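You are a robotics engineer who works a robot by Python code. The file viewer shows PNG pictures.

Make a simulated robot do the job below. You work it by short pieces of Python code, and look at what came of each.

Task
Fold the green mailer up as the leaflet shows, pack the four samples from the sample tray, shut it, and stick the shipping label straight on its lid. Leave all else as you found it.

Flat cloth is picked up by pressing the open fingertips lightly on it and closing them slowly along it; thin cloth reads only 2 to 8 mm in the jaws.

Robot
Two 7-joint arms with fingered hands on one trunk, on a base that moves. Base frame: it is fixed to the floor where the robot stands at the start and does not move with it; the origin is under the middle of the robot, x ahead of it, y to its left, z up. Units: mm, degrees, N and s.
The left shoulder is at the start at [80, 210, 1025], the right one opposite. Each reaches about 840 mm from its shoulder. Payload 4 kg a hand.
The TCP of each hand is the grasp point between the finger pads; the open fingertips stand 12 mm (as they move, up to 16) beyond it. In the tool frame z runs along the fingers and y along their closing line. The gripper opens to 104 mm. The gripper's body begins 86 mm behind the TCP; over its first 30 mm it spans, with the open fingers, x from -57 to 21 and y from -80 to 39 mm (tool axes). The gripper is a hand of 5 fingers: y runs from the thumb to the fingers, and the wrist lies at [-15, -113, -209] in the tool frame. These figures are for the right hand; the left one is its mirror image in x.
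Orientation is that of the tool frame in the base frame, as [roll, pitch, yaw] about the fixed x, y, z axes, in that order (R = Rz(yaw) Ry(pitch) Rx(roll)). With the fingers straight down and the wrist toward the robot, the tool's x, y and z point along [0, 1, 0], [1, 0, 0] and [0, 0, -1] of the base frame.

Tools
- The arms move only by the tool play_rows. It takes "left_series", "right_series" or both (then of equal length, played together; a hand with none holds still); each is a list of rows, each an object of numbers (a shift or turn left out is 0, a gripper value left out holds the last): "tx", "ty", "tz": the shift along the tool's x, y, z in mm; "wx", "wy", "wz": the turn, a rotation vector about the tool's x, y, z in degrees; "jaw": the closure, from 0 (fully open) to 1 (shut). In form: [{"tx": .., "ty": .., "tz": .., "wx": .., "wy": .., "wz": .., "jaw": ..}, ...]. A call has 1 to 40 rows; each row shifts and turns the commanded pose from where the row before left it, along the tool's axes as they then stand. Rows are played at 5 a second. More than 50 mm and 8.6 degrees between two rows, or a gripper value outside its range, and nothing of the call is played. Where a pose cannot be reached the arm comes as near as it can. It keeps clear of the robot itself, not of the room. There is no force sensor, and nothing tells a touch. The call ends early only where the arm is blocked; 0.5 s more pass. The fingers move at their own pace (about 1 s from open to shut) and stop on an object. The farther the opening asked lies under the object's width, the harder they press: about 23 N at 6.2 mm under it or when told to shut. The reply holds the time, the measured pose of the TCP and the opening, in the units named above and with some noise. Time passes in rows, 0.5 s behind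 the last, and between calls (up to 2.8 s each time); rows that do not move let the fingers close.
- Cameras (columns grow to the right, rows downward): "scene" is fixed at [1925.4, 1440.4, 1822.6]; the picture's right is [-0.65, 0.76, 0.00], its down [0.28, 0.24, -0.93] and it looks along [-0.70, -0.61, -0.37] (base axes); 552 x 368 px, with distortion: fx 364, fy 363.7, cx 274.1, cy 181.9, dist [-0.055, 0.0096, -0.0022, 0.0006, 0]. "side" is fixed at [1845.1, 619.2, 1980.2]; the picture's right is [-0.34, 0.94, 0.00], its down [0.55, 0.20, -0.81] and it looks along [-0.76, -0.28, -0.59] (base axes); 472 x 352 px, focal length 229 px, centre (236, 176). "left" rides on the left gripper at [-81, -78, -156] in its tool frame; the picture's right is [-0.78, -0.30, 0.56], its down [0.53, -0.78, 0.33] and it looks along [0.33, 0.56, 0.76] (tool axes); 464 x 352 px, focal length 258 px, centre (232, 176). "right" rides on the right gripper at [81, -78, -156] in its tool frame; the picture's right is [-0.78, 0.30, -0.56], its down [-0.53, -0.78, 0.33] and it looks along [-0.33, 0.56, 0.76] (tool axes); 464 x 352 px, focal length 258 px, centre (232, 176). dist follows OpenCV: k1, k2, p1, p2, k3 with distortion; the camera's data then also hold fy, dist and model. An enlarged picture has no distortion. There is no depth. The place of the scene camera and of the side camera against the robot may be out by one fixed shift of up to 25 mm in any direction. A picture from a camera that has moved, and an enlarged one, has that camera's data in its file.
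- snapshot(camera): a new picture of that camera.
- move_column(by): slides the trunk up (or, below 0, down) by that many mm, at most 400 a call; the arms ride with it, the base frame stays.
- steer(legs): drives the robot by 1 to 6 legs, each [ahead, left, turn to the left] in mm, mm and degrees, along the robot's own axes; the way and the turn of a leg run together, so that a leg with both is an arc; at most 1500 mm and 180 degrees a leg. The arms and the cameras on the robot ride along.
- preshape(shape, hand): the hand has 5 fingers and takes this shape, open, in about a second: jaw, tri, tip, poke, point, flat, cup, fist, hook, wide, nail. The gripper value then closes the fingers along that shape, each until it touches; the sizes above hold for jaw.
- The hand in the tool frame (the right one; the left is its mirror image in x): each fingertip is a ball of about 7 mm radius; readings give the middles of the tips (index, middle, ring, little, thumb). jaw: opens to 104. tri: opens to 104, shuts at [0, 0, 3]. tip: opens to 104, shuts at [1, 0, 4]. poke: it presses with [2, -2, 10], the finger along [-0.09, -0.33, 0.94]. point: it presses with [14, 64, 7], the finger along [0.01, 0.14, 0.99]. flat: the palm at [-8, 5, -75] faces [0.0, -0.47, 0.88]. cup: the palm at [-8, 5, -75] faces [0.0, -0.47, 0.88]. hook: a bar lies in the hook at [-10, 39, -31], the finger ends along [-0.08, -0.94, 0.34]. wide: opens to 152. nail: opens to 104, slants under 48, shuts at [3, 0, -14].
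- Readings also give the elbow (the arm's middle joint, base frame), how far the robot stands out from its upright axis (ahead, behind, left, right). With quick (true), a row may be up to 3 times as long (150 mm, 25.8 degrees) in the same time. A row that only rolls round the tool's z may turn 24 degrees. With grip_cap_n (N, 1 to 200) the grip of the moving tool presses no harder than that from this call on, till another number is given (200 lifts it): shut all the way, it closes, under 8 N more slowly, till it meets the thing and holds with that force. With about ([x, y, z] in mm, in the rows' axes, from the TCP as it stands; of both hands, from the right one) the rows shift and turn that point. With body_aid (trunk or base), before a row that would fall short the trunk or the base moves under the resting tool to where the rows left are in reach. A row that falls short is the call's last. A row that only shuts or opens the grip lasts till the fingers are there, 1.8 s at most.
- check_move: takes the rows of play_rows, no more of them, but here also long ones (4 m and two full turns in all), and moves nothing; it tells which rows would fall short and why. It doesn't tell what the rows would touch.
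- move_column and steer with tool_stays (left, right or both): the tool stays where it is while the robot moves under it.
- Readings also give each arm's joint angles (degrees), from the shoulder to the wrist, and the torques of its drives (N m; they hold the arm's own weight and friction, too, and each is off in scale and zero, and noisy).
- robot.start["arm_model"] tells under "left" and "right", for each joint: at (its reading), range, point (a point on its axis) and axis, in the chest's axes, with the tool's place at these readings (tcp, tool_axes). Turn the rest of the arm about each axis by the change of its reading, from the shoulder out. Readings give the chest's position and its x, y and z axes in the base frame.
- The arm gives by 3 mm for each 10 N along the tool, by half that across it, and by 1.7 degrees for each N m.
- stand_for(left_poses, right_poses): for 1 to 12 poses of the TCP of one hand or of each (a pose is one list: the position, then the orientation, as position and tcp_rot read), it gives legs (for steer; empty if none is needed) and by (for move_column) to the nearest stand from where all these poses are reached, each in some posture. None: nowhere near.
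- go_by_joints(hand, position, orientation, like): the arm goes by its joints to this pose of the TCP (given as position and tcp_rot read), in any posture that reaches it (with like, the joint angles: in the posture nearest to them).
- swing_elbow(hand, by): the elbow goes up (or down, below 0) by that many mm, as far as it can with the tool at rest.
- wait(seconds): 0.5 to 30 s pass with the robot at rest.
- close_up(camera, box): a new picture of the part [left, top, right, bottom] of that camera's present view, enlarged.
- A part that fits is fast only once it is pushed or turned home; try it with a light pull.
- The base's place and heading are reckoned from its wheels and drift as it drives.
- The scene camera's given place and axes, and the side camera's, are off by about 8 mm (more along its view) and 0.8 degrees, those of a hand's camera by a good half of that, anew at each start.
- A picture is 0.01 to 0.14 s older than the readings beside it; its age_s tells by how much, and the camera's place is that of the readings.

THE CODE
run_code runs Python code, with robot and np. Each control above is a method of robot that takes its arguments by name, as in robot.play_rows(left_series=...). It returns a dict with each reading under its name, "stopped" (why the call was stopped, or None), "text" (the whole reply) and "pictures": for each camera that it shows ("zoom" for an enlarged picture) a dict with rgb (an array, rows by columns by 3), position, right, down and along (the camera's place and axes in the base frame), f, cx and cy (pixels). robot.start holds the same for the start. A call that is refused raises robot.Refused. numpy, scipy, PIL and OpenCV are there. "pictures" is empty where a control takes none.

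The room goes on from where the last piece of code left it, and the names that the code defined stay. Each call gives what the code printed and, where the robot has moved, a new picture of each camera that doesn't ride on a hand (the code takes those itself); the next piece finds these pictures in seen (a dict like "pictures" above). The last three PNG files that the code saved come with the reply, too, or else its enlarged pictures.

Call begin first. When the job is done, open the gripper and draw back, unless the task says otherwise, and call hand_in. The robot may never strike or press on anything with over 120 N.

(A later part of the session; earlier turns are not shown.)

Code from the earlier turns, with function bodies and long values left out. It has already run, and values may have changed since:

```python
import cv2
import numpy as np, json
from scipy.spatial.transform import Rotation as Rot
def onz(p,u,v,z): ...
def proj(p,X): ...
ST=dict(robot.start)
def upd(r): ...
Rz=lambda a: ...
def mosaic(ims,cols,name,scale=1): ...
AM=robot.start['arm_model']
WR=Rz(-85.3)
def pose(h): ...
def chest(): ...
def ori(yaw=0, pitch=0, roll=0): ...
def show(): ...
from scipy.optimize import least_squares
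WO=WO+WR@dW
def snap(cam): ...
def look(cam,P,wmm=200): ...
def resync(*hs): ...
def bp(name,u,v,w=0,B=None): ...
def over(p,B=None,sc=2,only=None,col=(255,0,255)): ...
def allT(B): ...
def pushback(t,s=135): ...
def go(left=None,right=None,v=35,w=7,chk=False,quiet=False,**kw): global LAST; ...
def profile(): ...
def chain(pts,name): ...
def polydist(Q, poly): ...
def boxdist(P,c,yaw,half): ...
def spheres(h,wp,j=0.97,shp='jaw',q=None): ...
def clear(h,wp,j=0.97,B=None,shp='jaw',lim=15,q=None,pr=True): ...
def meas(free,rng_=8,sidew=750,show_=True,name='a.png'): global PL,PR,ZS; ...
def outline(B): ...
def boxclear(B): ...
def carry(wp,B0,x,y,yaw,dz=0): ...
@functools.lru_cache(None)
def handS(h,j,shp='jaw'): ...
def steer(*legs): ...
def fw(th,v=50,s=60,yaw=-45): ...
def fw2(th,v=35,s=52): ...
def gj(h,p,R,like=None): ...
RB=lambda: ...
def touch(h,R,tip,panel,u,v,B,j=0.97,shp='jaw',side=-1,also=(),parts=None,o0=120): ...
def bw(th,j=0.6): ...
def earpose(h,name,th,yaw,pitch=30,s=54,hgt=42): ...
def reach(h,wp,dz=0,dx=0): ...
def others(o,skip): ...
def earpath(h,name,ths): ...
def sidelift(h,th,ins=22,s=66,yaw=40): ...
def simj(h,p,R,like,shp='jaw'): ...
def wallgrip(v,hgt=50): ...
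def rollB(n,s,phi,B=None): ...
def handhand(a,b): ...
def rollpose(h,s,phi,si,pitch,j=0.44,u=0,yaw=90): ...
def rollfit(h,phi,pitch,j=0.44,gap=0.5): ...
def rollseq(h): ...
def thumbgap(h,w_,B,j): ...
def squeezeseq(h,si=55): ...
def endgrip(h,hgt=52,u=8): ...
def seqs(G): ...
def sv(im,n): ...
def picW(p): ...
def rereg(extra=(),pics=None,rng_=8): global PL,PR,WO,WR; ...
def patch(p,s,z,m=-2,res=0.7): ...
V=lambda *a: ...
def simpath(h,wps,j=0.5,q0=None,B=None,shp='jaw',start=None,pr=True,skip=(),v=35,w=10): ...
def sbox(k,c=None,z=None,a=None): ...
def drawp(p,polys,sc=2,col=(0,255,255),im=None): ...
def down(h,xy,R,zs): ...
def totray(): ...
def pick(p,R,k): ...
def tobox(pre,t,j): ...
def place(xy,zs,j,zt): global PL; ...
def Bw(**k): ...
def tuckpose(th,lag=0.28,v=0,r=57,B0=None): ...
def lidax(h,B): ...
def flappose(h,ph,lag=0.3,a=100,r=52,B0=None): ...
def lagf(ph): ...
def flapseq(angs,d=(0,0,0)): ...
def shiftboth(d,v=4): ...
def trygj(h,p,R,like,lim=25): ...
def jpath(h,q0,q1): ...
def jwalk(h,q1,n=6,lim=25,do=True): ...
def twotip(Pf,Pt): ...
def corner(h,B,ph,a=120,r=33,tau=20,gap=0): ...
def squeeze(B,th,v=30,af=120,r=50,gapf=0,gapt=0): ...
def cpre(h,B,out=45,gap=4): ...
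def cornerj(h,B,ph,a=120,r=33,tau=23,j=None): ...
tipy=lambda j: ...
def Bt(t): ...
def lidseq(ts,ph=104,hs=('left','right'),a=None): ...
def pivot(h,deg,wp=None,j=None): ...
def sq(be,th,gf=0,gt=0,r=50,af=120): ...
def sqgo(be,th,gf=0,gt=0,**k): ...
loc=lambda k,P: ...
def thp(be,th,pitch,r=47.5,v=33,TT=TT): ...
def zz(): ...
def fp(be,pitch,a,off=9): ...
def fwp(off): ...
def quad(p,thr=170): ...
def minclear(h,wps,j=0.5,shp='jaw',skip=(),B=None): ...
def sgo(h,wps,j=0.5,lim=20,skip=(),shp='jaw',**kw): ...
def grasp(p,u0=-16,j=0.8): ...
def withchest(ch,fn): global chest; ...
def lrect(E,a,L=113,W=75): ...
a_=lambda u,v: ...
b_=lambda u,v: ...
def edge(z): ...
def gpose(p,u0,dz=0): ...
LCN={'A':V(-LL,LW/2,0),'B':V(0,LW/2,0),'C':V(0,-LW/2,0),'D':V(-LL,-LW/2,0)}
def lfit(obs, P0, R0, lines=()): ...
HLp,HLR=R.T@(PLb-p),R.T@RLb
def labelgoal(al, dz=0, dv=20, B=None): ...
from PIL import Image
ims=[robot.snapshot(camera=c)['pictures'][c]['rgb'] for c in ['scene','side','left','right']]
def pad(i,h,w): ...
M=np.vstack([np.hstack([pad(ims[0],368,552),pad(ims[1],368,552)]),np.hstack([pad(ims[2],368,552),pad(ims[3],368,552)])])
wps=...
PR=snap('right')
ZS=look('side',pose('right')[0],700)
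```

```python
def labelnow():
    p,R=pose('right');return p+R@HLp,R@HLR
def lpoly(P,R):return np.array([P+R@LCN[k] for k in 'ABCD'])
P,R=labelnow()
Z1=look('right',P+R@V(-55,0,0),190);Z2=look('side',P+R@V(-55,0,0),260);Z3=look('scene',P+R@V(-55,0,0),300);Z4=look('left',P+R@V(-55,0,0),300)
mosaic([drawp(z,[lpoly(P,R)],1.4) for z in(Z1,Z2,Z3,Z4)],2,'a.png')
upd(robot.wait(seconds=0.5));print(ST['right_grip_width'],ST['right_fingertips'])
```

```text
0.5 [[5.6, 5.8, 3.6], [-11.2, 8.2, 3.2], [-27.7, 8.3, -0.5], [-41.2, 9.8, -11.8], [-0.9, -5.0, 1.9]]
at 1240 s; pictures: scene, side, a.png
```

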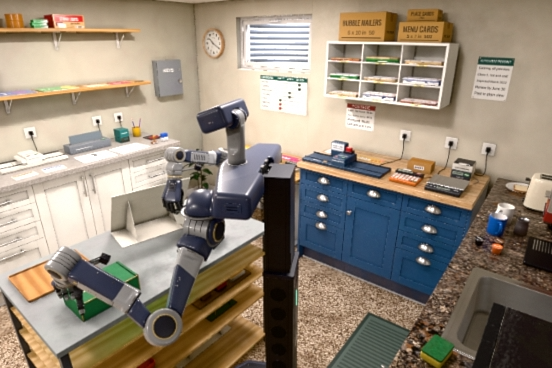

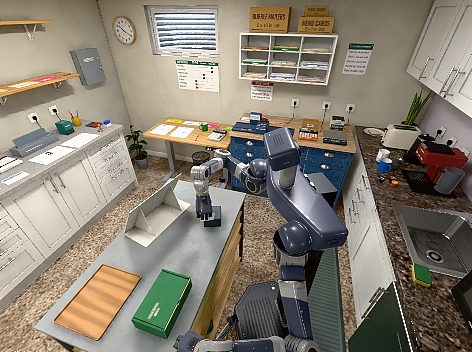

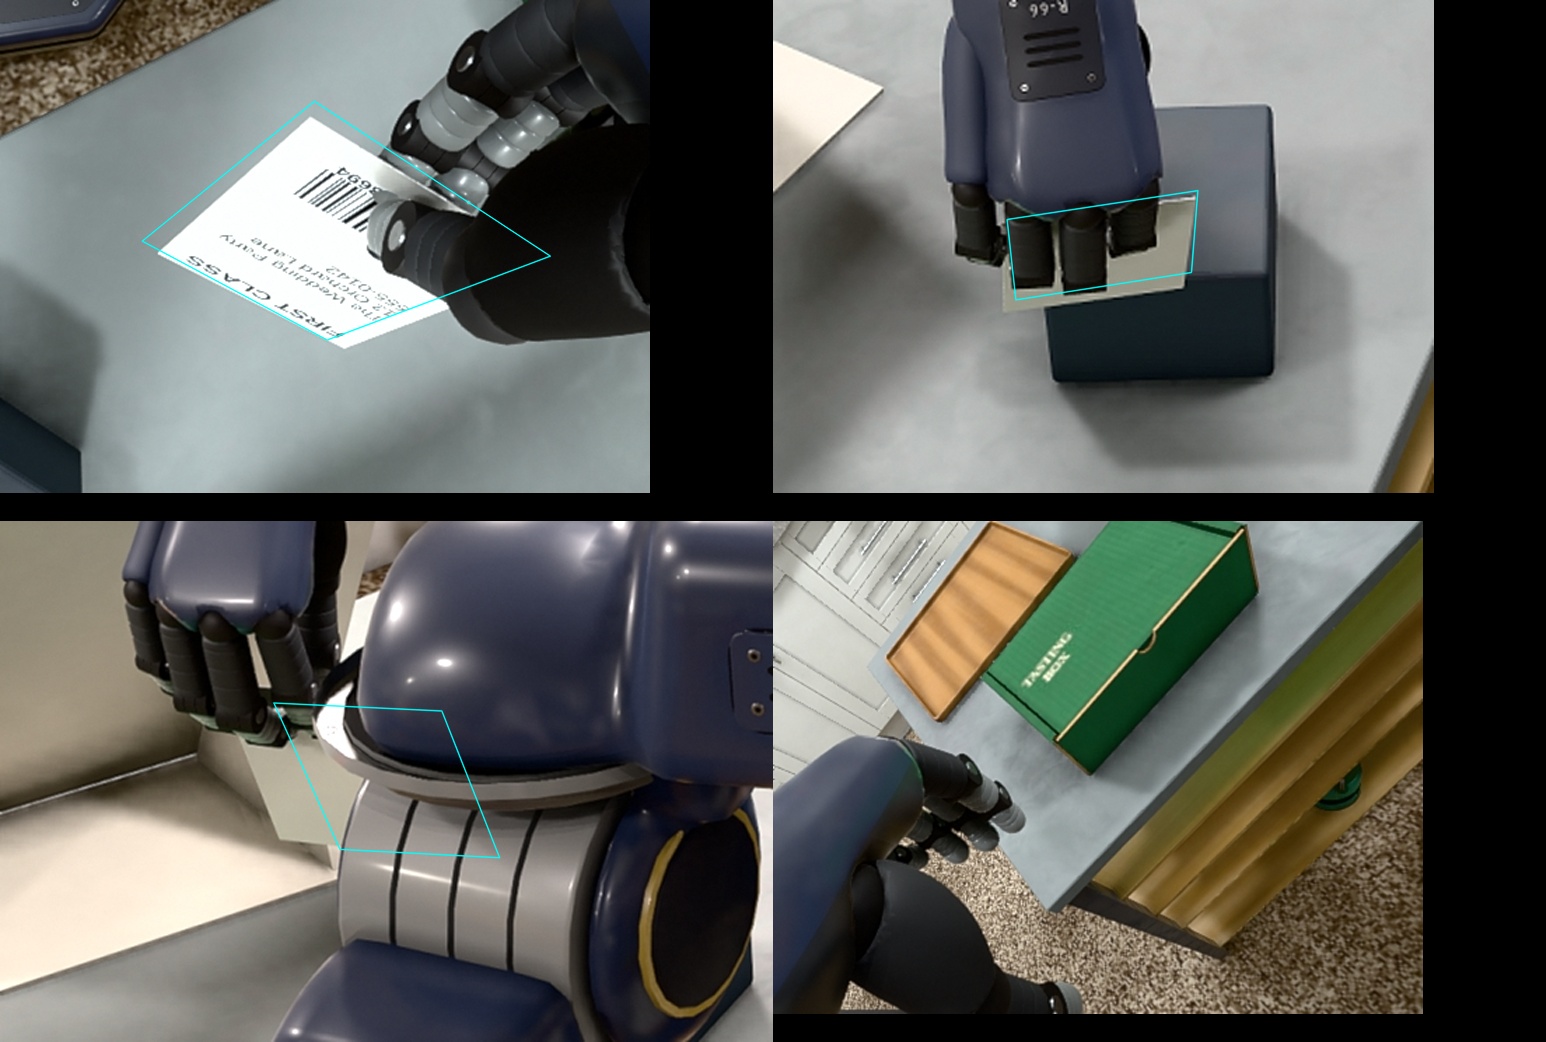

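```python
print([ (k,np.round(proj(Z1,P+R@LCN[k])[0]*1.4)) for k in 'ABCD'])
print([ (k,np.round(proj(Z2,P+R@LCN[k])[0]*1.4)) for k in 'ABCD'])
Z5=look('right',pose('right')[0],70)
sv(cv2.resize(Z5['rgb'],None,fx=2,fy=2,interpolation=cv2.INTER_CUBIC),'b.png')
sv(cv2.resize(Z1['rgb'],None,fx=2.5,fy=2.5,interpolation=cv2.INTER_CUBIC),'a.png')
```

```text
[('A', array([142., 241.])), ('B', array([314., 101.])), ('C', array([550., 256.])), ('D', array([327., 340.]))]
[('A', array([419., 273.])), ('B', array([425., 191.])), ('C', array([234., 219.])), ('D', array([243., 300.]))]
at 1240 s; pictures: b.png, a.png
```

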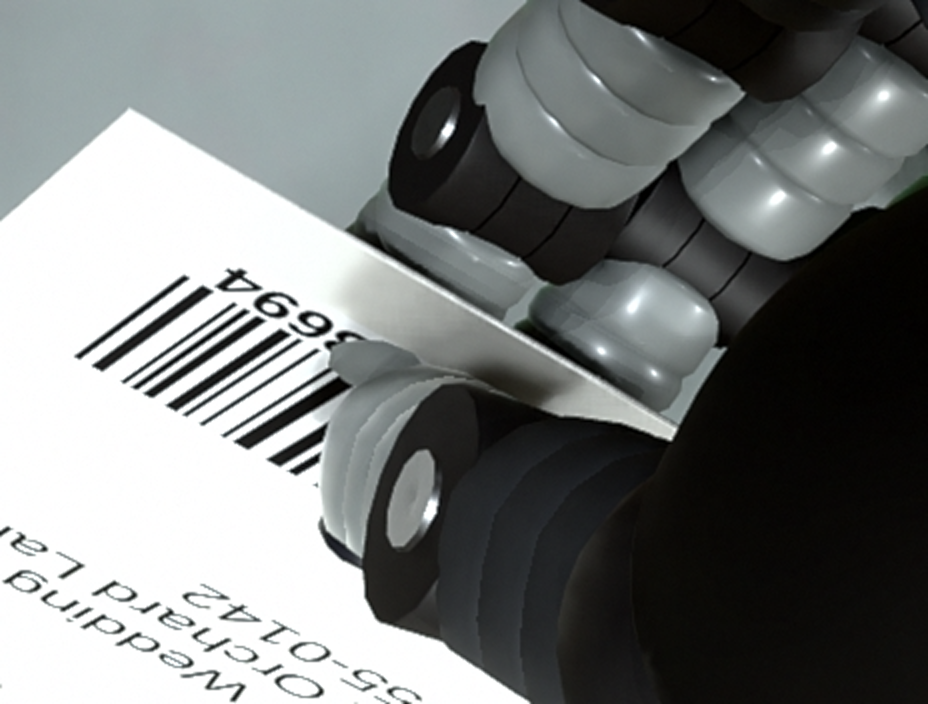

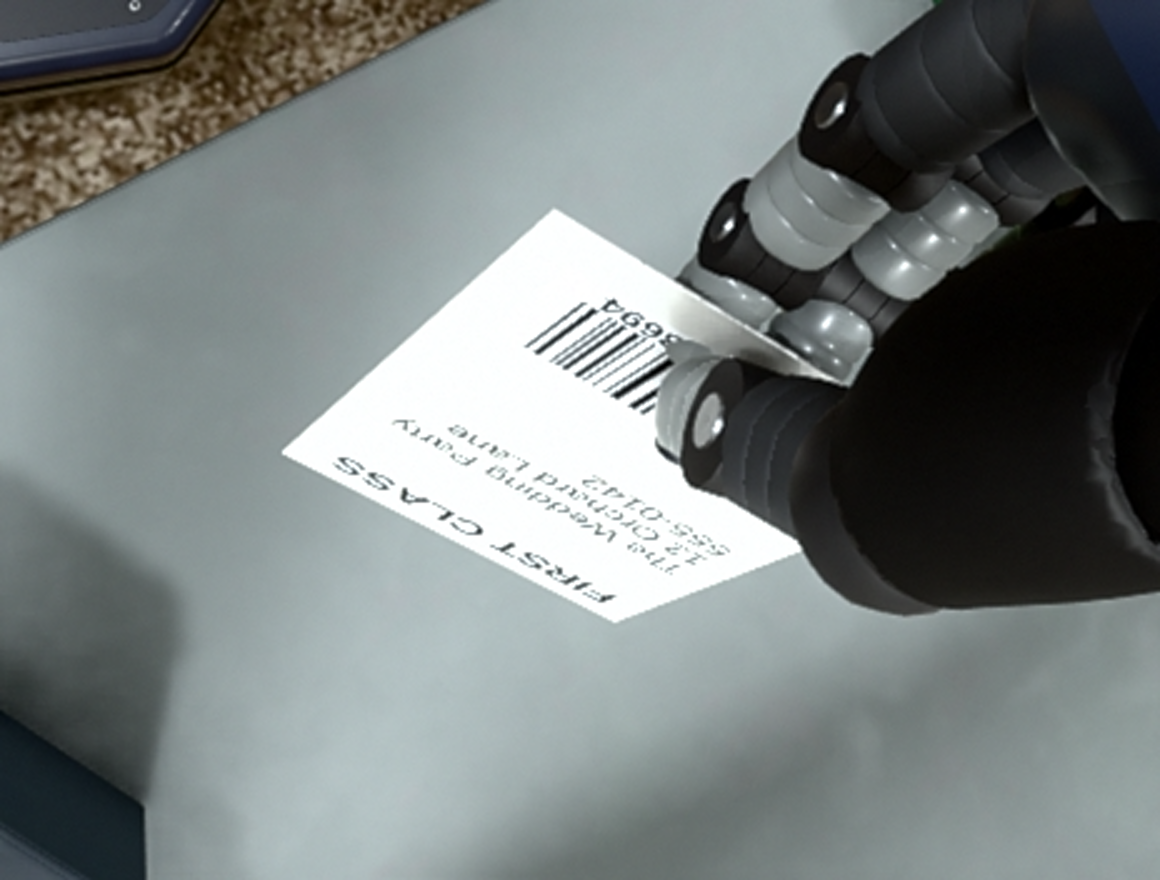

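```python
obs=[(Z1,'B',555/2.5,208/2.5),(Z1,'A',282/2.5,453/2.5),(Z1,'D',618/2.5,623/2.5)]
lines=[(Z1,'B','C',848/2.5,385/2.5),(Z1,'D','C',800/2.5,552/2.5)]
P1,R1=lfit(obs,P,R,lines)
hp,hR=pose('right')
print('old',np.round(HLp,1),np.round(Rot.from_matrix(HLR).as_euler('xyz',degrees=True),1));print(np.round(HLR,3).tolist())
print('new',hR.T@(P1-hp),np.round(hR.T@R1,3).tolist(), np.round(Rot.from_matrix(R.T@R1).as_rotvec(degrees=True),1))
for t in ST['right_fingertips']:
    print(np.round(R1.T@(hp+hR@np.array(t)-P1),1))
mosaic([drawp(z,[lpoly(P1,R1)],1.4) for z in(Z1,Z2,Z3)],2,'a.png')
```

```text
res [-0.  -0.   0.   0.  -0.1 -0.1 -0.   0.1]
old [-2.6  3.2 -7. ] [-177.7   82.4   93. ]
[[-0.007, 1.0, 0.011], [0.133, 0.012, -0.991], [-0.991, -0.005, -0.133]]
new [-3.2 -0.3 -9.1] [[0.044, 0.999, 0.007], [0.108, 0.002, -0.994], [-0.993, 0.045, -0.108]] [ 0.1 -1.4  3. ]
[-11.5   9.4  -7.4]
[-11.6  -7.4  -9.9]
[ -8.7 -24.1  -9.7]
[  2.1 -38.1 -10.1]
[-11.3   2.8   3.5]
at 1240 s; pictures: a.png
```

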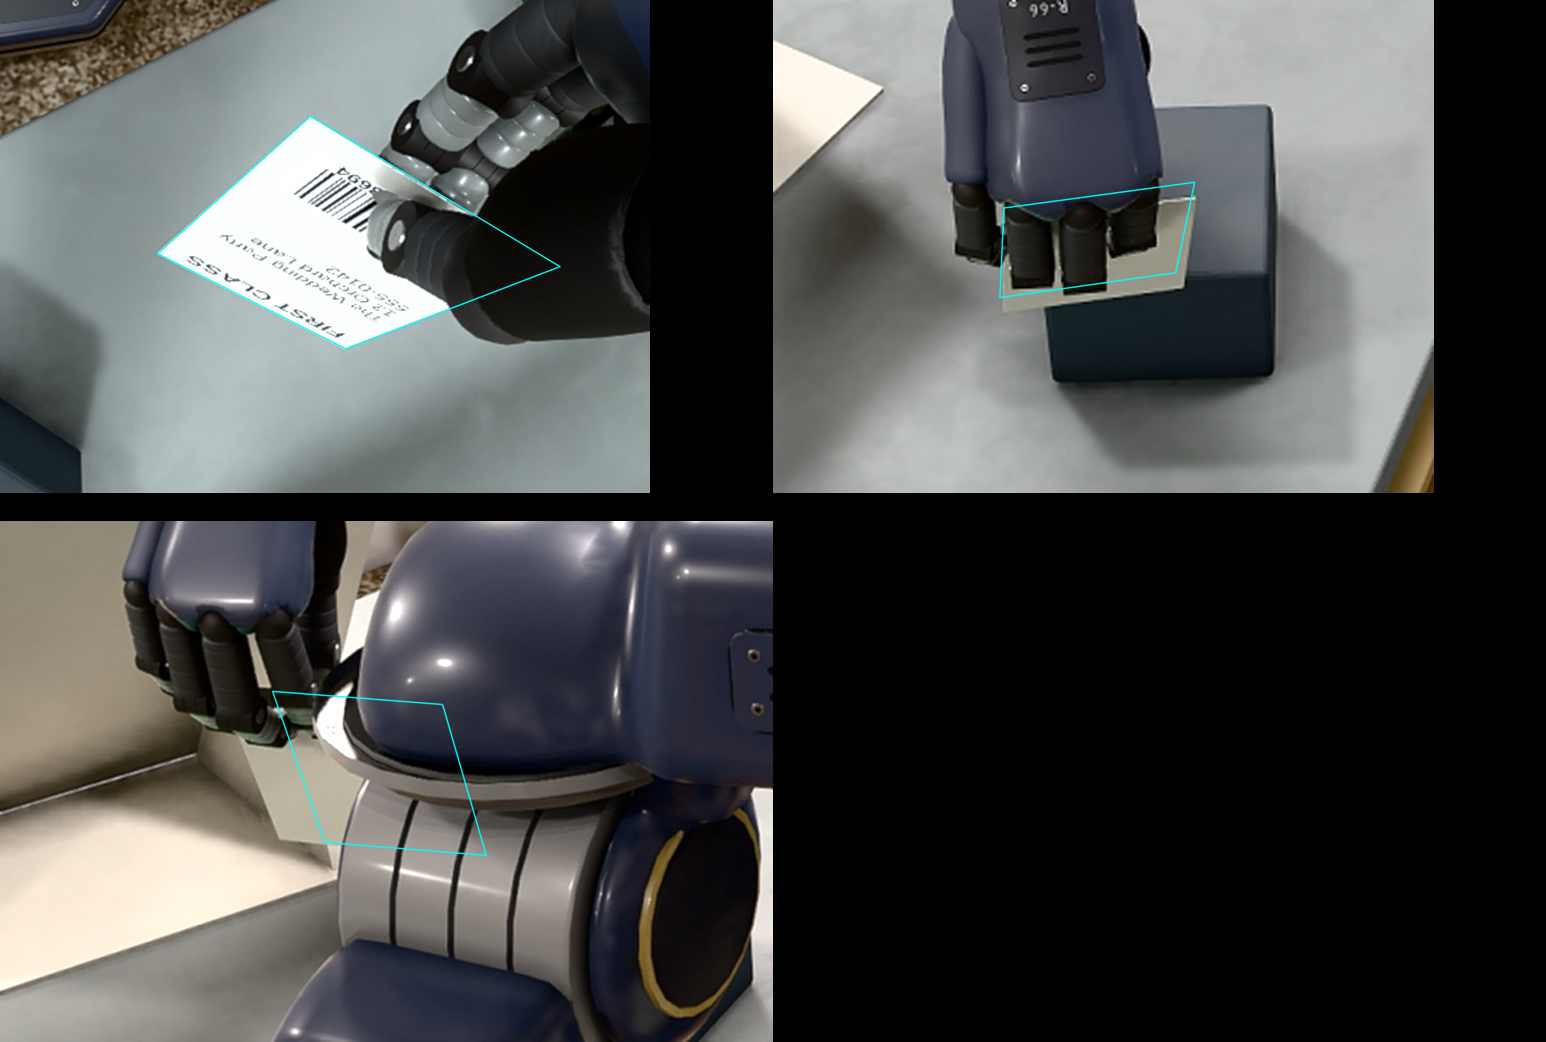

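```python
HLp,HLR=hR.T@(P1-hp),hR.T@R1
go(right=[(V(80,-180,290),ori(170,-35)),(V(90,-150,290),ori(205,-50))],v=22,w=5)
print([k for k in ST if 'base' in k or 'stands' in k or 'out' in k])
for k in ST:
    if 'base' in k or 'stands' in k or 'out' in k:print(k,ST[k])
c,C=chest();print(c,np.round(C,3))
print(WR.T@(V(1068.1,625.9,0)-WO))
P,R=labelnow();Z1=look('right',P+R@V(-55,0,0),190);sv(drawp(Z1,[lpoly(P,R)],1.6),'a.png')
```

```text
right at [  90.1 -147.4  290. ] dev [0.1 2.6 0. ] ang 0.4 w 0.0 J [43, 97, -76, 124, 90, -97, -95]
['stands out', "left joints allow a turn about the tool's z of", "right joints allow a turn about the tool's z of", 'left hand out of reach, approached as far as the arm can', 'right hand out of reach, approached as far as the arm can']
stands out [530.0, 269.0, 522.0, 491.0]
left joints allow a turn about the tool's z of [120.0, -100.0]
right joints allow a turn about the tool's z of [100.0, -100.0]
left hand out of reach, approached as far as the arm can row 8 (row 8: the arm would meet the robot's body; short by 5.0 mm and 1.0 degrees)
right hand out of reach, approached as far as the arm can row 1
[-322.1 -197.9  449.6] [[ 0.9 -0.5  0. ]
 [ 0.5  0.9  0. ]
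 [-0.  -0.   1. ]]
[-342.3 -207.4 -835. ]
at 1244 s; pictures: scene, side, a.png
```

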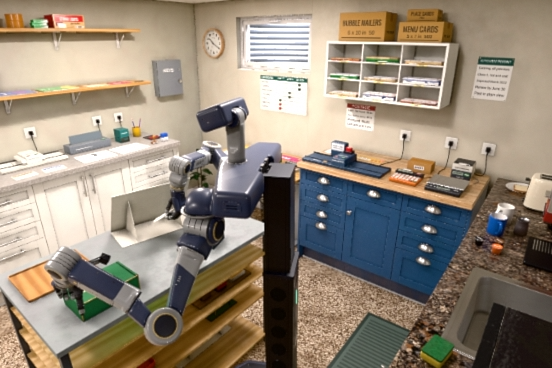

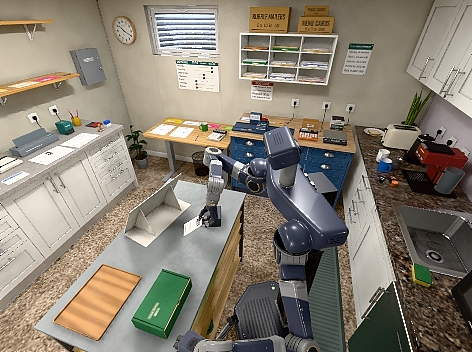

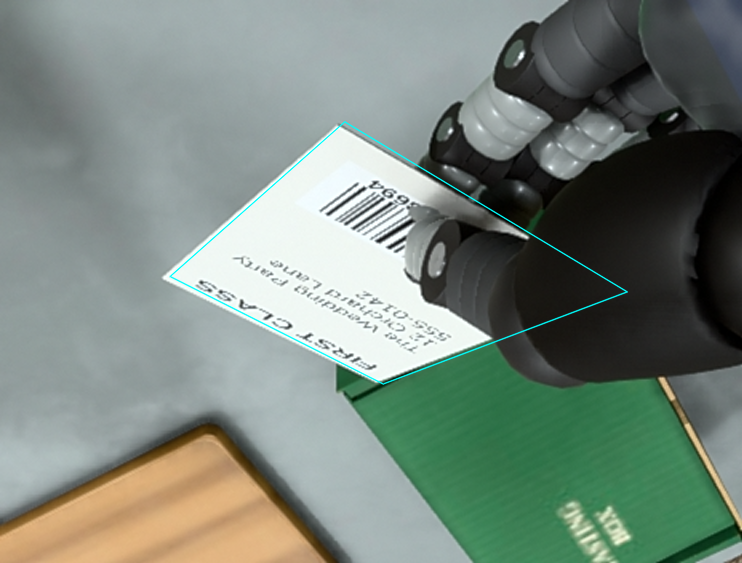

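```python
c,C=chest();hd=np.degrees(np.arctan2(C[1,0],C[0,0]));print(hd)
d=C.T@V(-28,0,0)
steer([d[0],d[1],0],[0,0,-hd])
show()
P,R=labelnow();Z1=look('right',P+R@V(-55,0,0),190);sv(drawp(Z1,[lpoly(P,R)],1.2),'a.png')
```

```text
28.261806100558097
left [ 86.8 169.3 235.7] y [0.72, -0.69, -0.01] z [-0.01, 0.0, -1.0] w 73.6 J [76.0, 58.1, -52.9, 93.3, 80.1, -95.5, -39.7] elb [-243.2  245.2  280. ]
right [  39.5 -355.6  291.1] y [-0.65, 0.04, -0.76] z [0.76, -0.05, -0.65] w 0.0 J [44.2, 96.7, -75.9, 123.7, 90.0, -96.4, -96.8] elb [ -86.6 -636.9  478. ]
base [1061.9, 652.1, -84.7] chestW [-354.6 -199.7  447.8] t 1246.6
at 1247 s; pictures: scene, side, a.png
```

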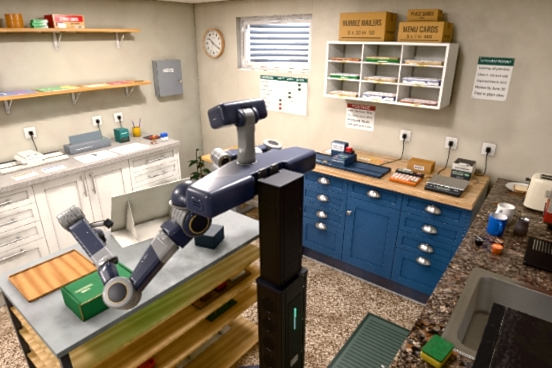

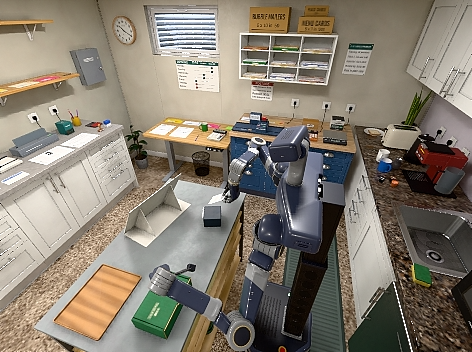

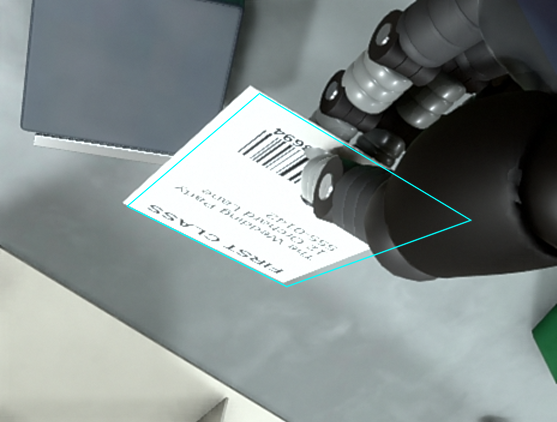

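```python
steer([0,400,0])
show()
P,R=labelnow();Z1=look('right',P+R@V(-55,0,0),190);sv(drawp(Z1,[lpoly(P,R)],1.2),'a.png')
```

```text
left [ 88.1 570.1 234.3] y [0.72, -0.7, -0.01] z [-0.01, 0.0, -1.0] w 73.6 J [74.6, 58.6, -53.1, 90.1, 79.9, -94.7, -41.1] elb [-236.8  651.6  282.3]
right [ 38.7  42.7 289.9] y [-0.64, 0.04, -0.76] z [0.76, -0.05, -0.65] w 0.0 J [42.4, 96.5, -77.2, 121.1, 89.3, -96.1, -97.8] elb [ -82.5 -232.5  478.2]
base [1466.9, 687.2, -84.9] chestW [-365.5  196.2  447.3] t 1249.9
at 1250 s; pictures: scene, side, a.png
```

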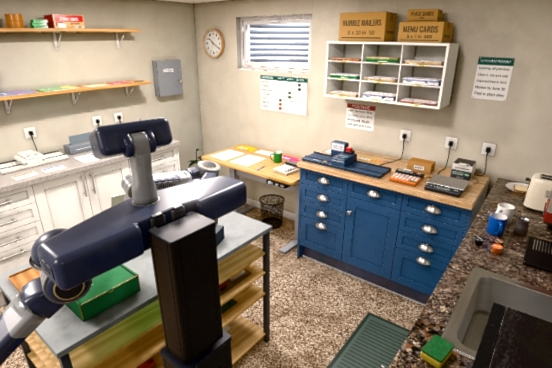

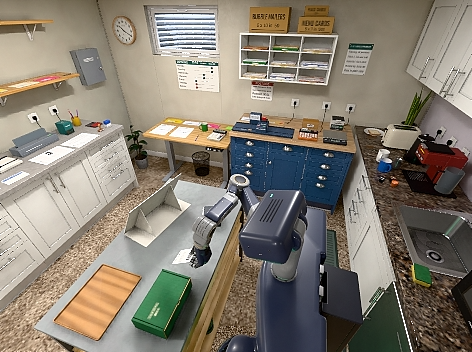

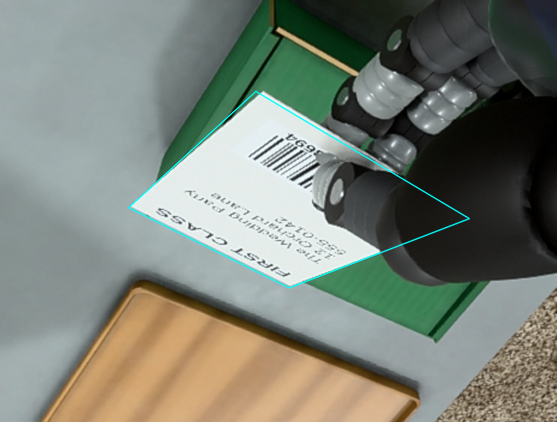

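```python
sgo('left',[(V(150,380,245),ori(-55))],j=0.3,lim=40,v=30)
rereg()
meas([])
show()
```

```text
clearance (154.8, 'rM', 'index', array([150., 380., 245.]))
CHK every row is in reach
left at [151.  381.  245.2] dev [1.  1.  0.2] ang 0.1 w 73.6 J [49, 62, -57, 92, 76, -86, -25]
{'x': 147.0, 'y': 167.3, 'yaw': -180.3} cost 7579
shift [-3.1  2.5  0. ] rot -0.6999999999999886
left [151.5 378.5 245.2] y [0.58, -0.81, -0.0] z [-0.0, 0.0, -1.0] w 73.6 J [48.8, 62.3, -57.2, 91.6, 75.5, -86.1, -25.0] elb [-131.5  602.4  297.9]
right [ 43.6  39.4 289.4] y [-0.64, 0.03, -0.76] z [0.76, -0.04, -0.65] w 0.0 J [42.4, 96.5, -77.2, 121.1, 89.3, -96.1, -97.7] elb [ -74.6 -237.8  478.2]
base [1466.9, 687.2, -84.9] chestW [-362.3  186.1  448.9] t 1252.3
at 1252 s; pictures: scene, side, a.png
```

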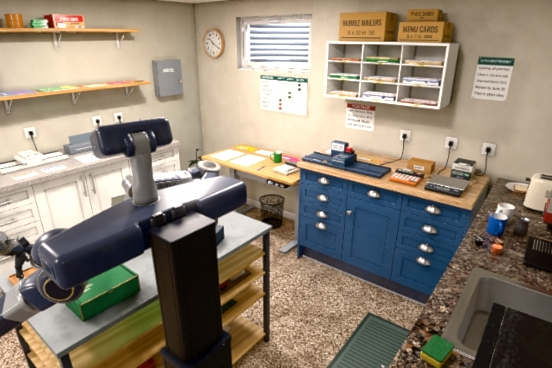

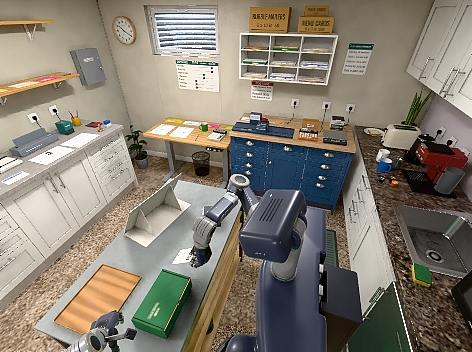

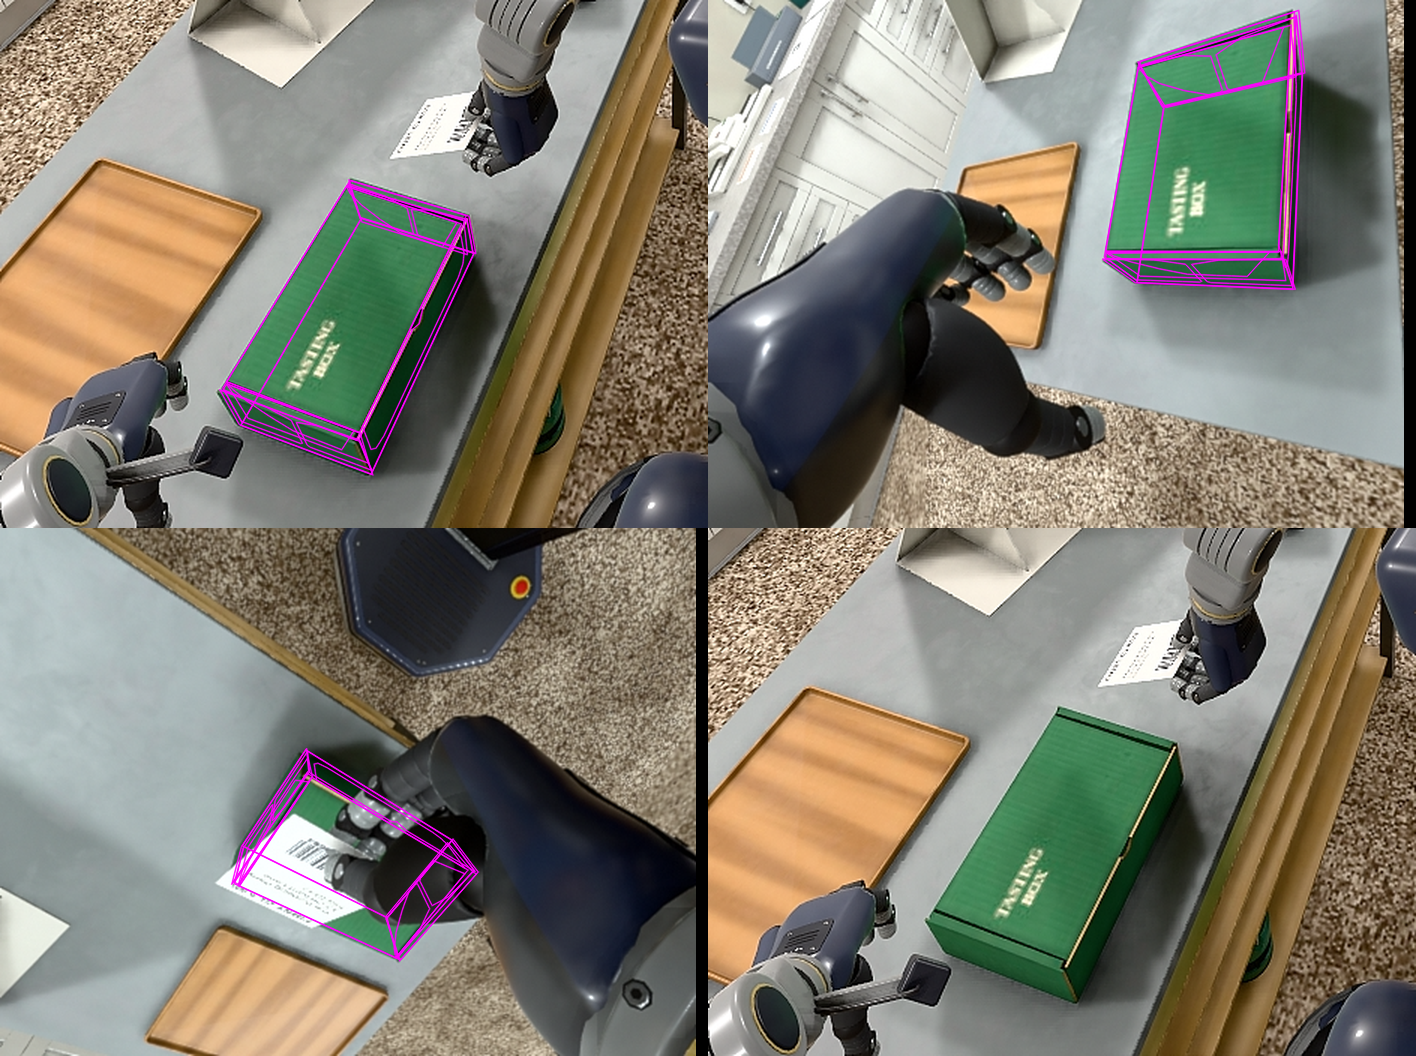

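```python
g45,(Pg,Rg)=labelgoal(20,45)
print(g45[0],np.round(g45[1],2),lpoly(Pg,Rg))
sgo('right',[(V(80,120,240),g45[1]),g45],j=1.0,lim=20,v=15,w=4)
P,R=labelnow();Cn=P+R@V(-55,0,0)
Z1=look('right',Cn,190);Z2=look('side',Cn,300);Z4=look('left',Cn,260)
mosaic([drawp(z,[lpoly(P,R)],1.6) for z in(Z1,Z2,Z4)]+[over(snap('left'),sc=1.6)],2,'a.png')
```

```text
[106.6 140.9 164.2] [[-0.  -0.4  0.9]
 [-1.  -0.  -0. ]
 [ 0.  -0.9 -0.4]] [[205.2 107.7 129.7]
 [ 99.  107.  168.4]
 [ 98.5 182.  168.4]
 [204.7 182.7 129.7]]
clearance (53.1, 'front', 'middle', array([107., 141., 164.]))
CHK every row is in reach
right at [106.7 140.8 164.6] dev [ 0.1 -0.1  0.4] ang 0.4 w 0.0 J [17, 84, -105, 107, 53, -82, -81]
at 1256 s; pictures: scene, side, a.png
```

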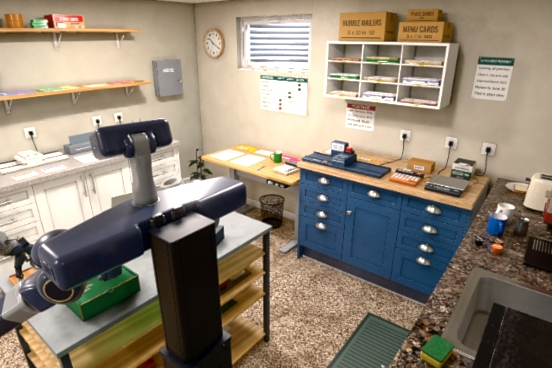

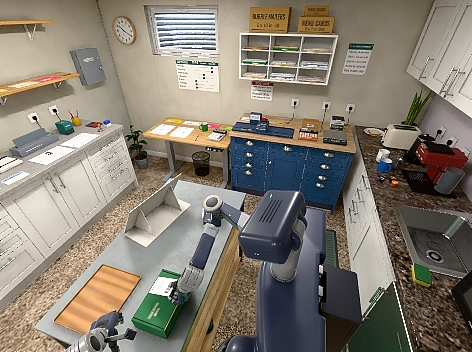

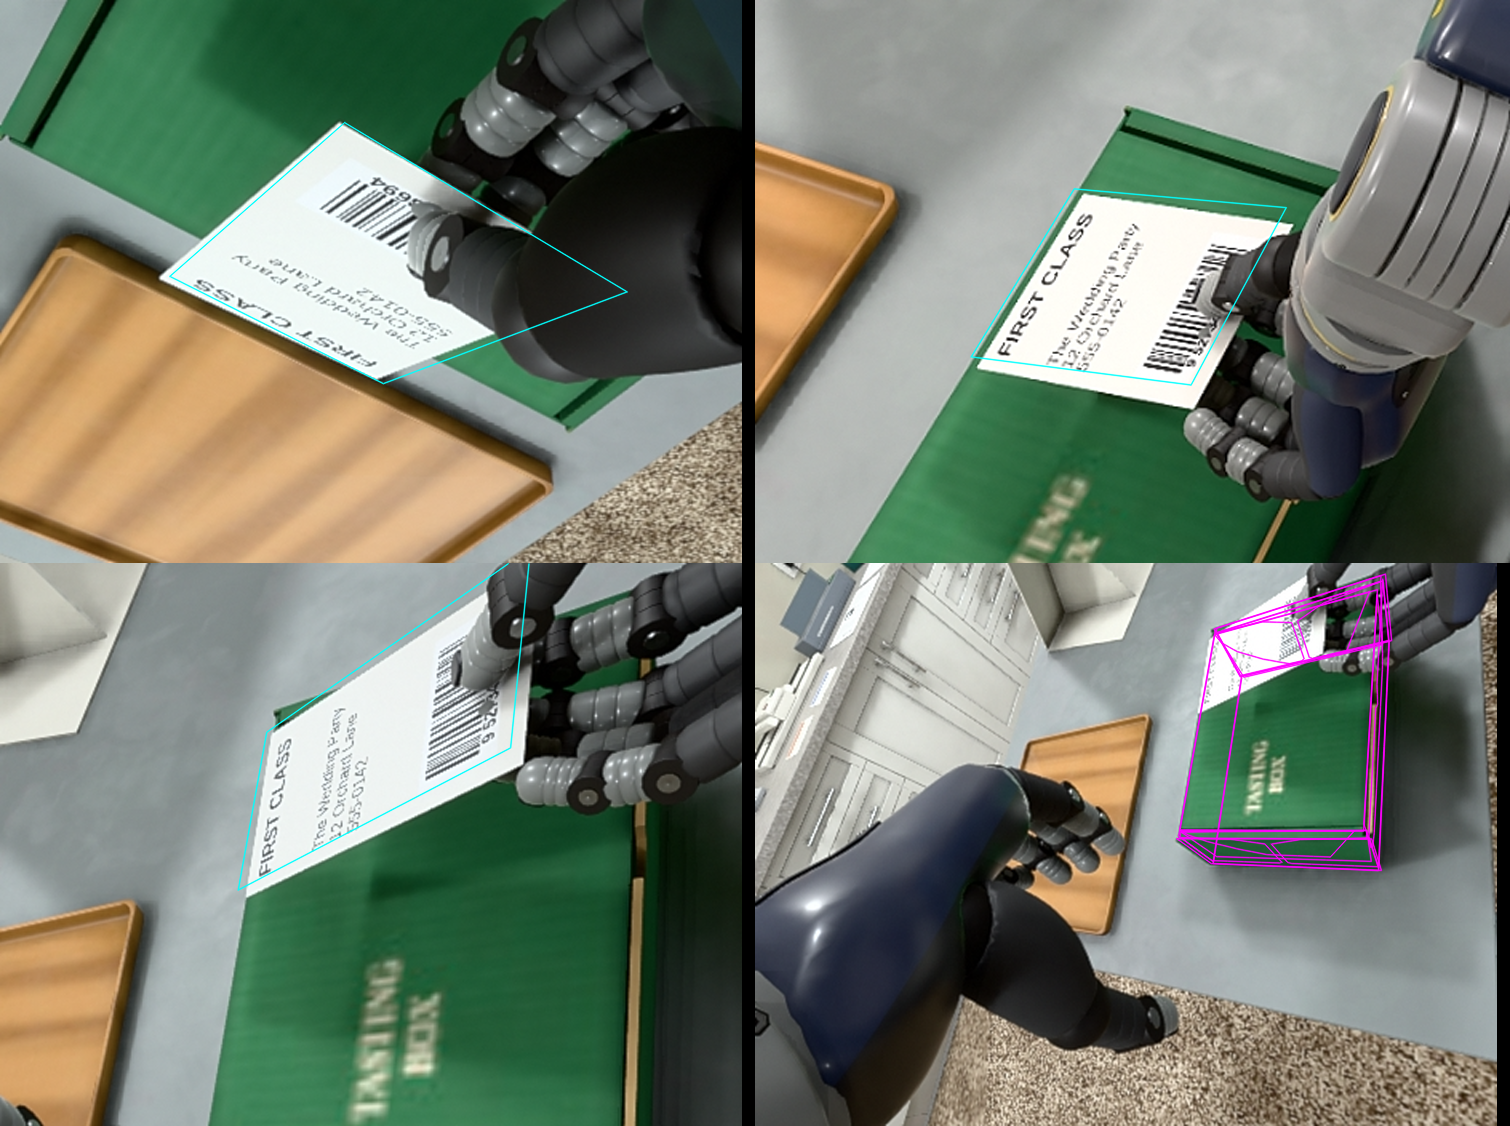

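```python
s=1.6
o1=[(Z1,'B',339/s,122/s),(Z1,'A',159/s,277/s),(Z1,'D',382/s,379/s)];l1=[(Z1,'B','C',533/s,232/s),(Z1,'D','C',493/s,332/s)]
o2=[(Z2,'A',328/s,194/s),(Z2,'D',222/s,367/s),(Z2,'C',441/s,409/s),(Z2,'B',538/s,225/s)]
o4=[(Z4,'A',277/s,172/s),(Z4,'D',245/s,335/s),(Z4,'C',523/s,202/s)];l4=[(Z4,'A','B',490/s,29/s),(Z4,'B','C',530/s,117/s)]
def rep(P,R):print(np.round(P,1),'rpy',np.round(Rot.from_matrix(Rz(180)@R).as_euler('xyz',degrees=True),1),np.round(lpoly(P,R),1).tolist())
for o,l in((o1,l1),(o2,[]),(o4,l4),(o1+o4,l1+l4),(o1+o2+o4,l1+l4)):
    rep(*lfit(o,P,R,l))
rep(P,R)
```

```text
res [-0.2 -0.   0.3  0.2 -0.4 -0.4 -0.3  0.7]
[ 96.1 142.1 171.6] rpy [  2.8 -20.1  -0.2] [[202.7, 104.3, 134.5], [96.6, 104.6, 173.3], [95.5, 179.5, 169.9], [201.6, 179.3, 131.0]]
res [-0.2 -0.   0.2  0.  -0.2 -0.   0.2  0. ]
[ 91.  152.7 172.4] rpy [  3.3 -19.1  -2. ] [[197.0, 111.5, 137.4], [90.3, 115.3, 174.4], [91.6, 190.2, 170.4], [198.3, 186.3, 133.3]]
res [-0.2 -0.   0.2  0.  -0.5 -0.1  0.  -0.5]
[ 94.2 152.3 170.6] rpy [  1.5 -20.5  -1.6] [[199.3, 111.9, 132.0], [93.5, 114.8, 171.5], [94.9, 189.8, 169.7], [200.7, 186.9, 130.2]]
res [ 2.6 -1.3  3.2 -1.1  0.7 -1.8 -3.6 -1.  -0.7 -1.6 -1.7 -1.2 -2.3 -0.5
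 -1.8  1.8]
[ 98.  145.1 165.2] rpy [  2.6 -19.2  -0.5] [[204.9, 106.8, 129.5], [98.2, 107.7, 166.8], [97.7, 182.6, 163.6], [204.4, 181.7, 126.3]]
res [ 5.1 -1.3  4.2 -1.5  1.5 -2.3 -2.1 -1.3 -0.6 -1.7 -0.9 -3.3 -1.7 -2.6
 -2.4 -1.1 -0.  -1.1 -1.   0.6 -3.4 -0.2 -0.4  0.6]
[ 96.8 147.1 164.9] rpy [  3.  -19.1  -1.3] [[203.4, 107.3, 129.8], [96.6, 109.6, 166.8], [97.0, 184.6, 163.0], [203.7, 182.2, 126.0]]
[ 98.8 144.4 168.8] rpy [  0.4 -20.    0.2] [[205.2, 107.2, 130.3], [99.0, 106.9, 169.0], [98.6, 181.9, 168.6], [204.8, 182.2, 129.9]]
at 1256 s; pictures: none, as the robot has not moved
```

```python
P1,R1=lfit(o1+o4,P,R,l1+l4)
hp,hR=pose('right');HLp,HLR=hR.T@(P1-hp),hR.T@R1;print(HLp)
g,(Pg,Rg)=labelgoal(19,8,dv=24)
print(g[0],lpoly(Pg,Rg))
sgo('right',[g],j=1.0,lim=12,v=8,w=2)
def lookall(name='a.png',s=1.6):
    global Z1,Z2,Z4,P,R
    P,R=labelnow();Cn=P+R@V(-60,0,0)
    Z1=look('right',Cn,230);Z2=look('side',Cn,300);Z4=look('left',Cn,260)
    mosaic([cv2.resize(z['rgb'],None,fx=s,fy=s,interpolation=cv2.INTER_CUBIC) for z in(Z1,Z2,Z4)]+[drawp(Z4,[lpoly(P,R)],s)],2,name)
lookall()
```

```text
res [ 2.6 -1.3  3.2 -1.1  0.7 -1.8 -3.6 -1.  -0.7 -1.6 -1.7 -1.2 -2.3 -0.5
 -1.8  1.8]
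[-4.   3.3 -8.2]
[108.4 136.2 128.8] [[206.8 103.7  92.8]
 [ 99.9 103.  129.6]
 [ 99.4 178.  129.6]
 [206.3 178.7  92.8]]
clearance (18.1, 'front', 'middle', array([108., 136., 129.]))
CHK every row is in reach
right at [108.8 135.8 129. ] dev [ 0.4 -0.3  0.2] ang 0.4 w 0.0 J [19, 79, -111, 105, 46, -76, -79]
at 1258 s; pictures: scene, side, a.png
```

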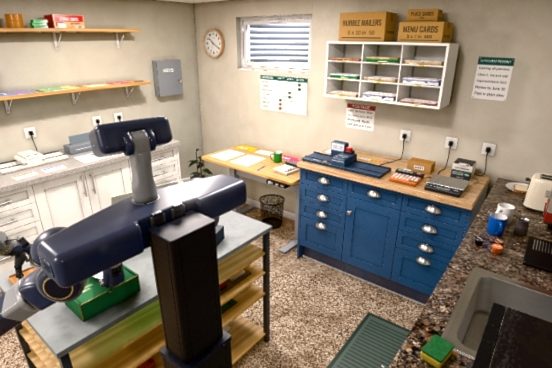

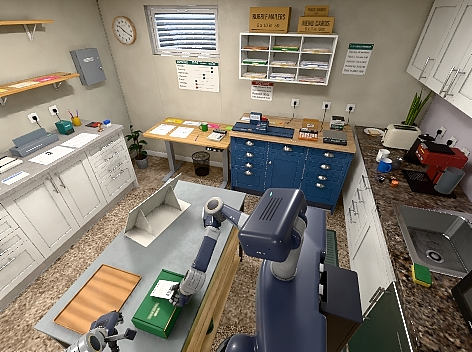

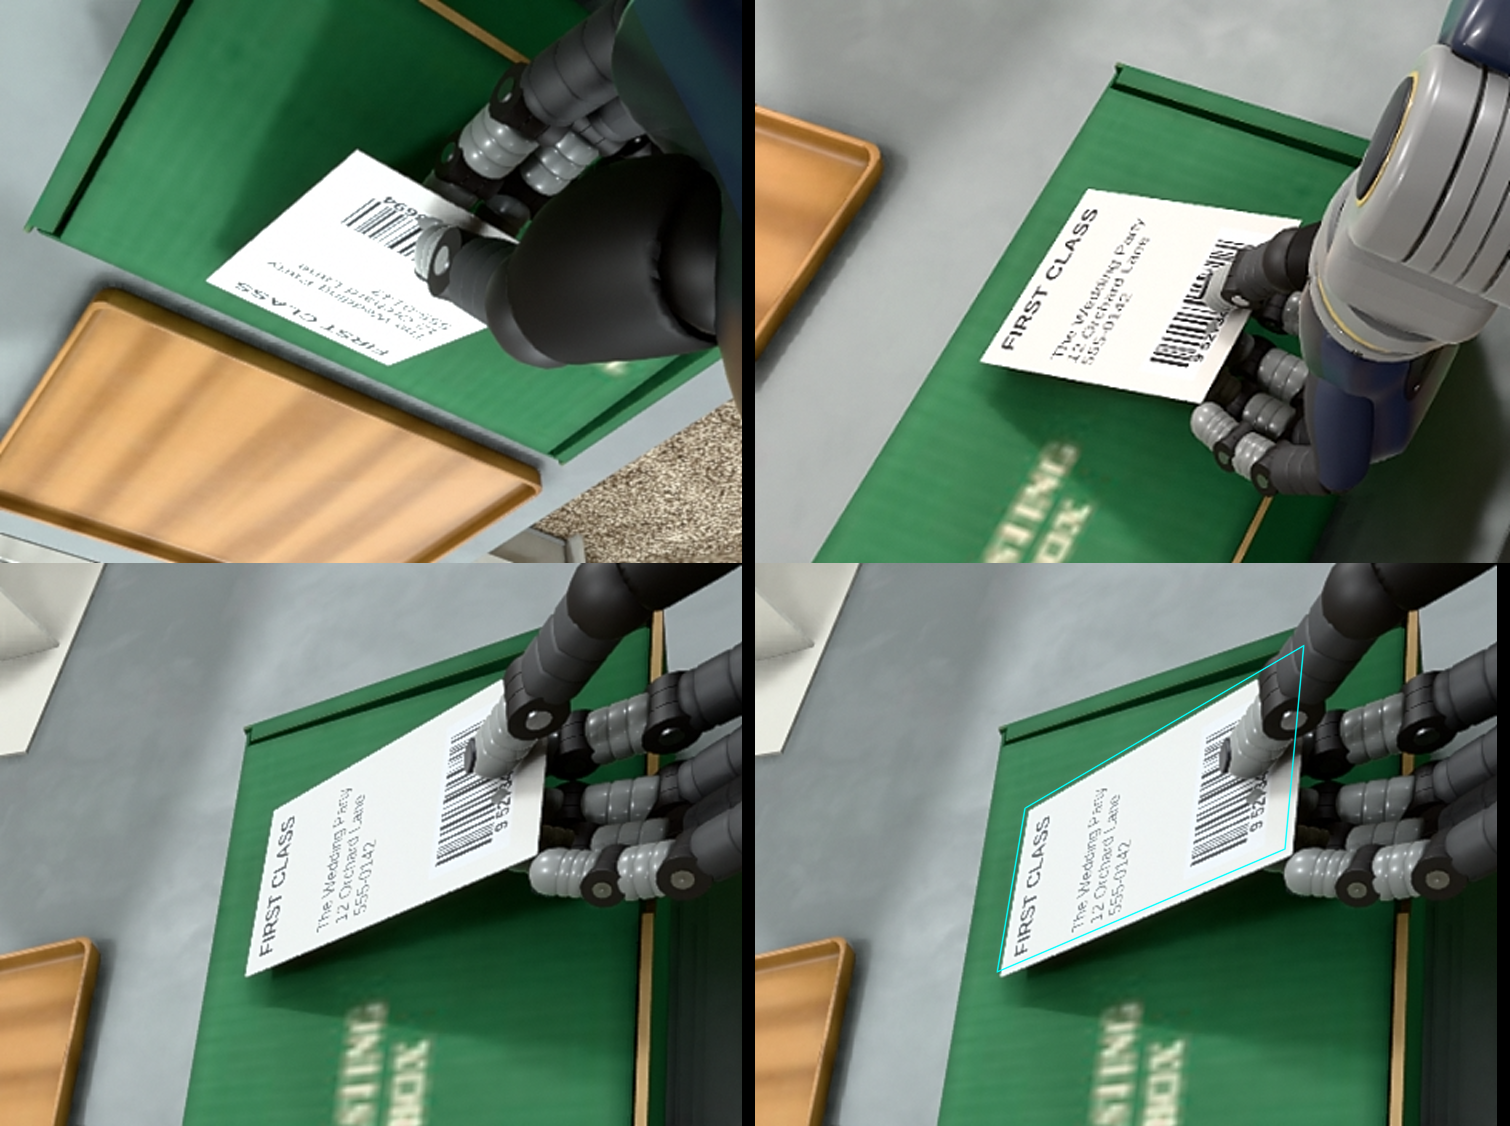

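```python
from scipy.ndimage import map_coordinates
def edgepts(p,A,B,inside,kind,n=24,rad=10,t0=0.05,t1=0.95):
    im=np.asarray(p['rgb']).astype(float);out=[]
    a,b,c=proj(p,[A,B,inside]);nn=np.array([b[1]-a[1],a[0]-b[0]]);nn/=np.linalg.norm(nn)
    if nn@(c-a)>0:nn=-nn   # outward
    ss=np.arange(-rad,rad+.01,0.25)
    for t in np.linspace(t0,t1,n):
        q=proj(p,np.array(A)*(1-t)+np.array(B)*t)[0];pts=q+ss[:,None]*nn
        if pts.min()<1 or pts[:,0].max()>im.shape[1]-2 or pts[:,1].max()>im.shape[0]-2:continue
        v=np.stack([map_coordinates(im[...,k],[pts[:,1]-.5,pts[:,0]-.5],order=1) for k in range(3)],1)
        gr=(v[:,1]-v[:,0])/(v[:,1]+8)
        if kind=='label':
            f=v[:,0];ok=lambda i:v[max(i-10,0)].min()>150 and gr[min(i+12,len(ss)-1)]>0.25
        else:
            f=-v[:,0];ok=lambda i:gr[max(i-12,0)]>0.25 and gr[min(i+12,len(ss)-1)]<0.2
        d=f[:-6]-f[6:]
        for i in np.argsort(-d)[:1]:
            if d[i]>25 and ok(i+3):
                lo,hi=max(i-5,0),min(i+6,len(d));w=np.clip(d[lo:hi]-d[i]*.5,0,None);s0=(w*ss[lo+3:hi+3]).sum()/w.sum();out.append(q+s0*nn)
    return np.array(out).reshape(-1,2)
def lauto(p,P,R,rad=14):
    for it,rd in enumerate((rad,5)):
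        L=[]
        for k1,k2 in('AB','BC','CD','DA'):
            for u,v in edgepts(p,P+R@LCN[k1],P+R@LCN[k2],P+R@V(-56,0,0),'label',rad=rd):L.append((k1,k2,u,v))
        def mk(x):return P+x[:3],Rot.from_rotvec(np.radians(x[3:6])).as_matrix()@R
        def r(x):
            P_,R_=mk(x);uv={k:proj(p,P_+R_@LCN[k])[0] for k in 'ABCD'};o=[]
            for k1,k2,u,v in L:
                a,b=uv[k1],uv[k2];n=np.array([b[1]-a[1],a[0]-b[0]]);o.append(n@(np.array([u,v])-a)/np.linalg.norm(n))
            return np.r_[o,x*0.05]
        s=least_squares(r,np.zeros(6),loss='soft_l1',f_scale=0.5);P,R=mk(s.x)
    cnt={k:sum(1 for l in L if l[0]+l[1]==k) for k in('AB','BC','CD','DA')}
    return P,R,cnt,np.round(np.median(np.abs(s.fun[:-6])),2),L
def lineon(p,pts,z):
    Q=np.array([onz(p,u,v,z) for u,v in pts])[:,:2];keep=np.ones(len(Q),bool)
    for it in range(4):
        c=Q[keep].mean(0);d=np.linalg.svd(Q[keep]-c)[2][0];e=(Q-c)@[-d[1],d[0]];keep=np.abs(e)<max(0.3,2*np.std(e[keep]))
    ang=(np.degrees(np.arctan2(d[1],d[0]))+45)%90-45
    return c,ang,keep.sum(),np.std(e[keep])
def hingeline(p):
    A,B=bp('lid',-155.5,-108,-2),bp('lid',-155.5,108,-2)
    return lineon(p,edgepts(p,A,B,bp('lid',-230,0,-2),'green',n=50,rad=22),A[2])
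def lmeas():
    out=[]
    for nm,z in(('right',Z1),('side',Z2),('left',Z4)):
        P_,R_,cnt,res,L=lauto(z,P,R,22);c,a,n,sd=hingeline(z)
        e=Rot.from_matrix(Rz(180)@R_).as_euler('xyz',degrees=True)
        print(nm,np.round(P_,1),'rpy',np.round(e,1),cnt,res,'| hinge',np.round(c,1),round(a,2),n,round(sd,2),'| rel yaw',round(e[2]-a,2),'A,D',np.round(lpoly(P_,R_)[[0,3]],1).tolist())
        out.append((P_,R_))
    return out
LM=lmeas()
```

```text
right [ 99.4 140.2 132.5] rpy [  0.5 -19.   -0.1] {'AB': 24, 'BC': 6, 'CD': 14, 'DA': 24} 0.05 | hinge [230.5 115.3] 1.51 20 0.06 | rel yaw -1.6 A,D [[206.3, 102.5, 96.0], [206.2, 177.5, 95.4]]
side [ 90.  152.1 147.8] rpy [  1.  -19.4  -1.8] {'AB': 24, 'BC': 1, 'CD': 24, 'DA': 24} 0.07 | hinge [226.  159.7] 0.02 47 0.04 | rel yaw -1.87 A,D [[195.6, 111.2, 111.0], [197.5, 186.2, 109.7]]
left [ 96.9 146.  133.6] rpy [  0.4 -19.1  -0.2] {'AB': 21, 'BC': 2, 'CD': 20, 'DA': 24} 0.1 | hinge [227.1 149.8] 1.08 42 0.05 | rel yaw -1.32 A,D [[203.6, 108.1, 96.9], [203.8, 183.1, 96.4]]
at 1258 s; pictures: none, as the robot has not moved
```

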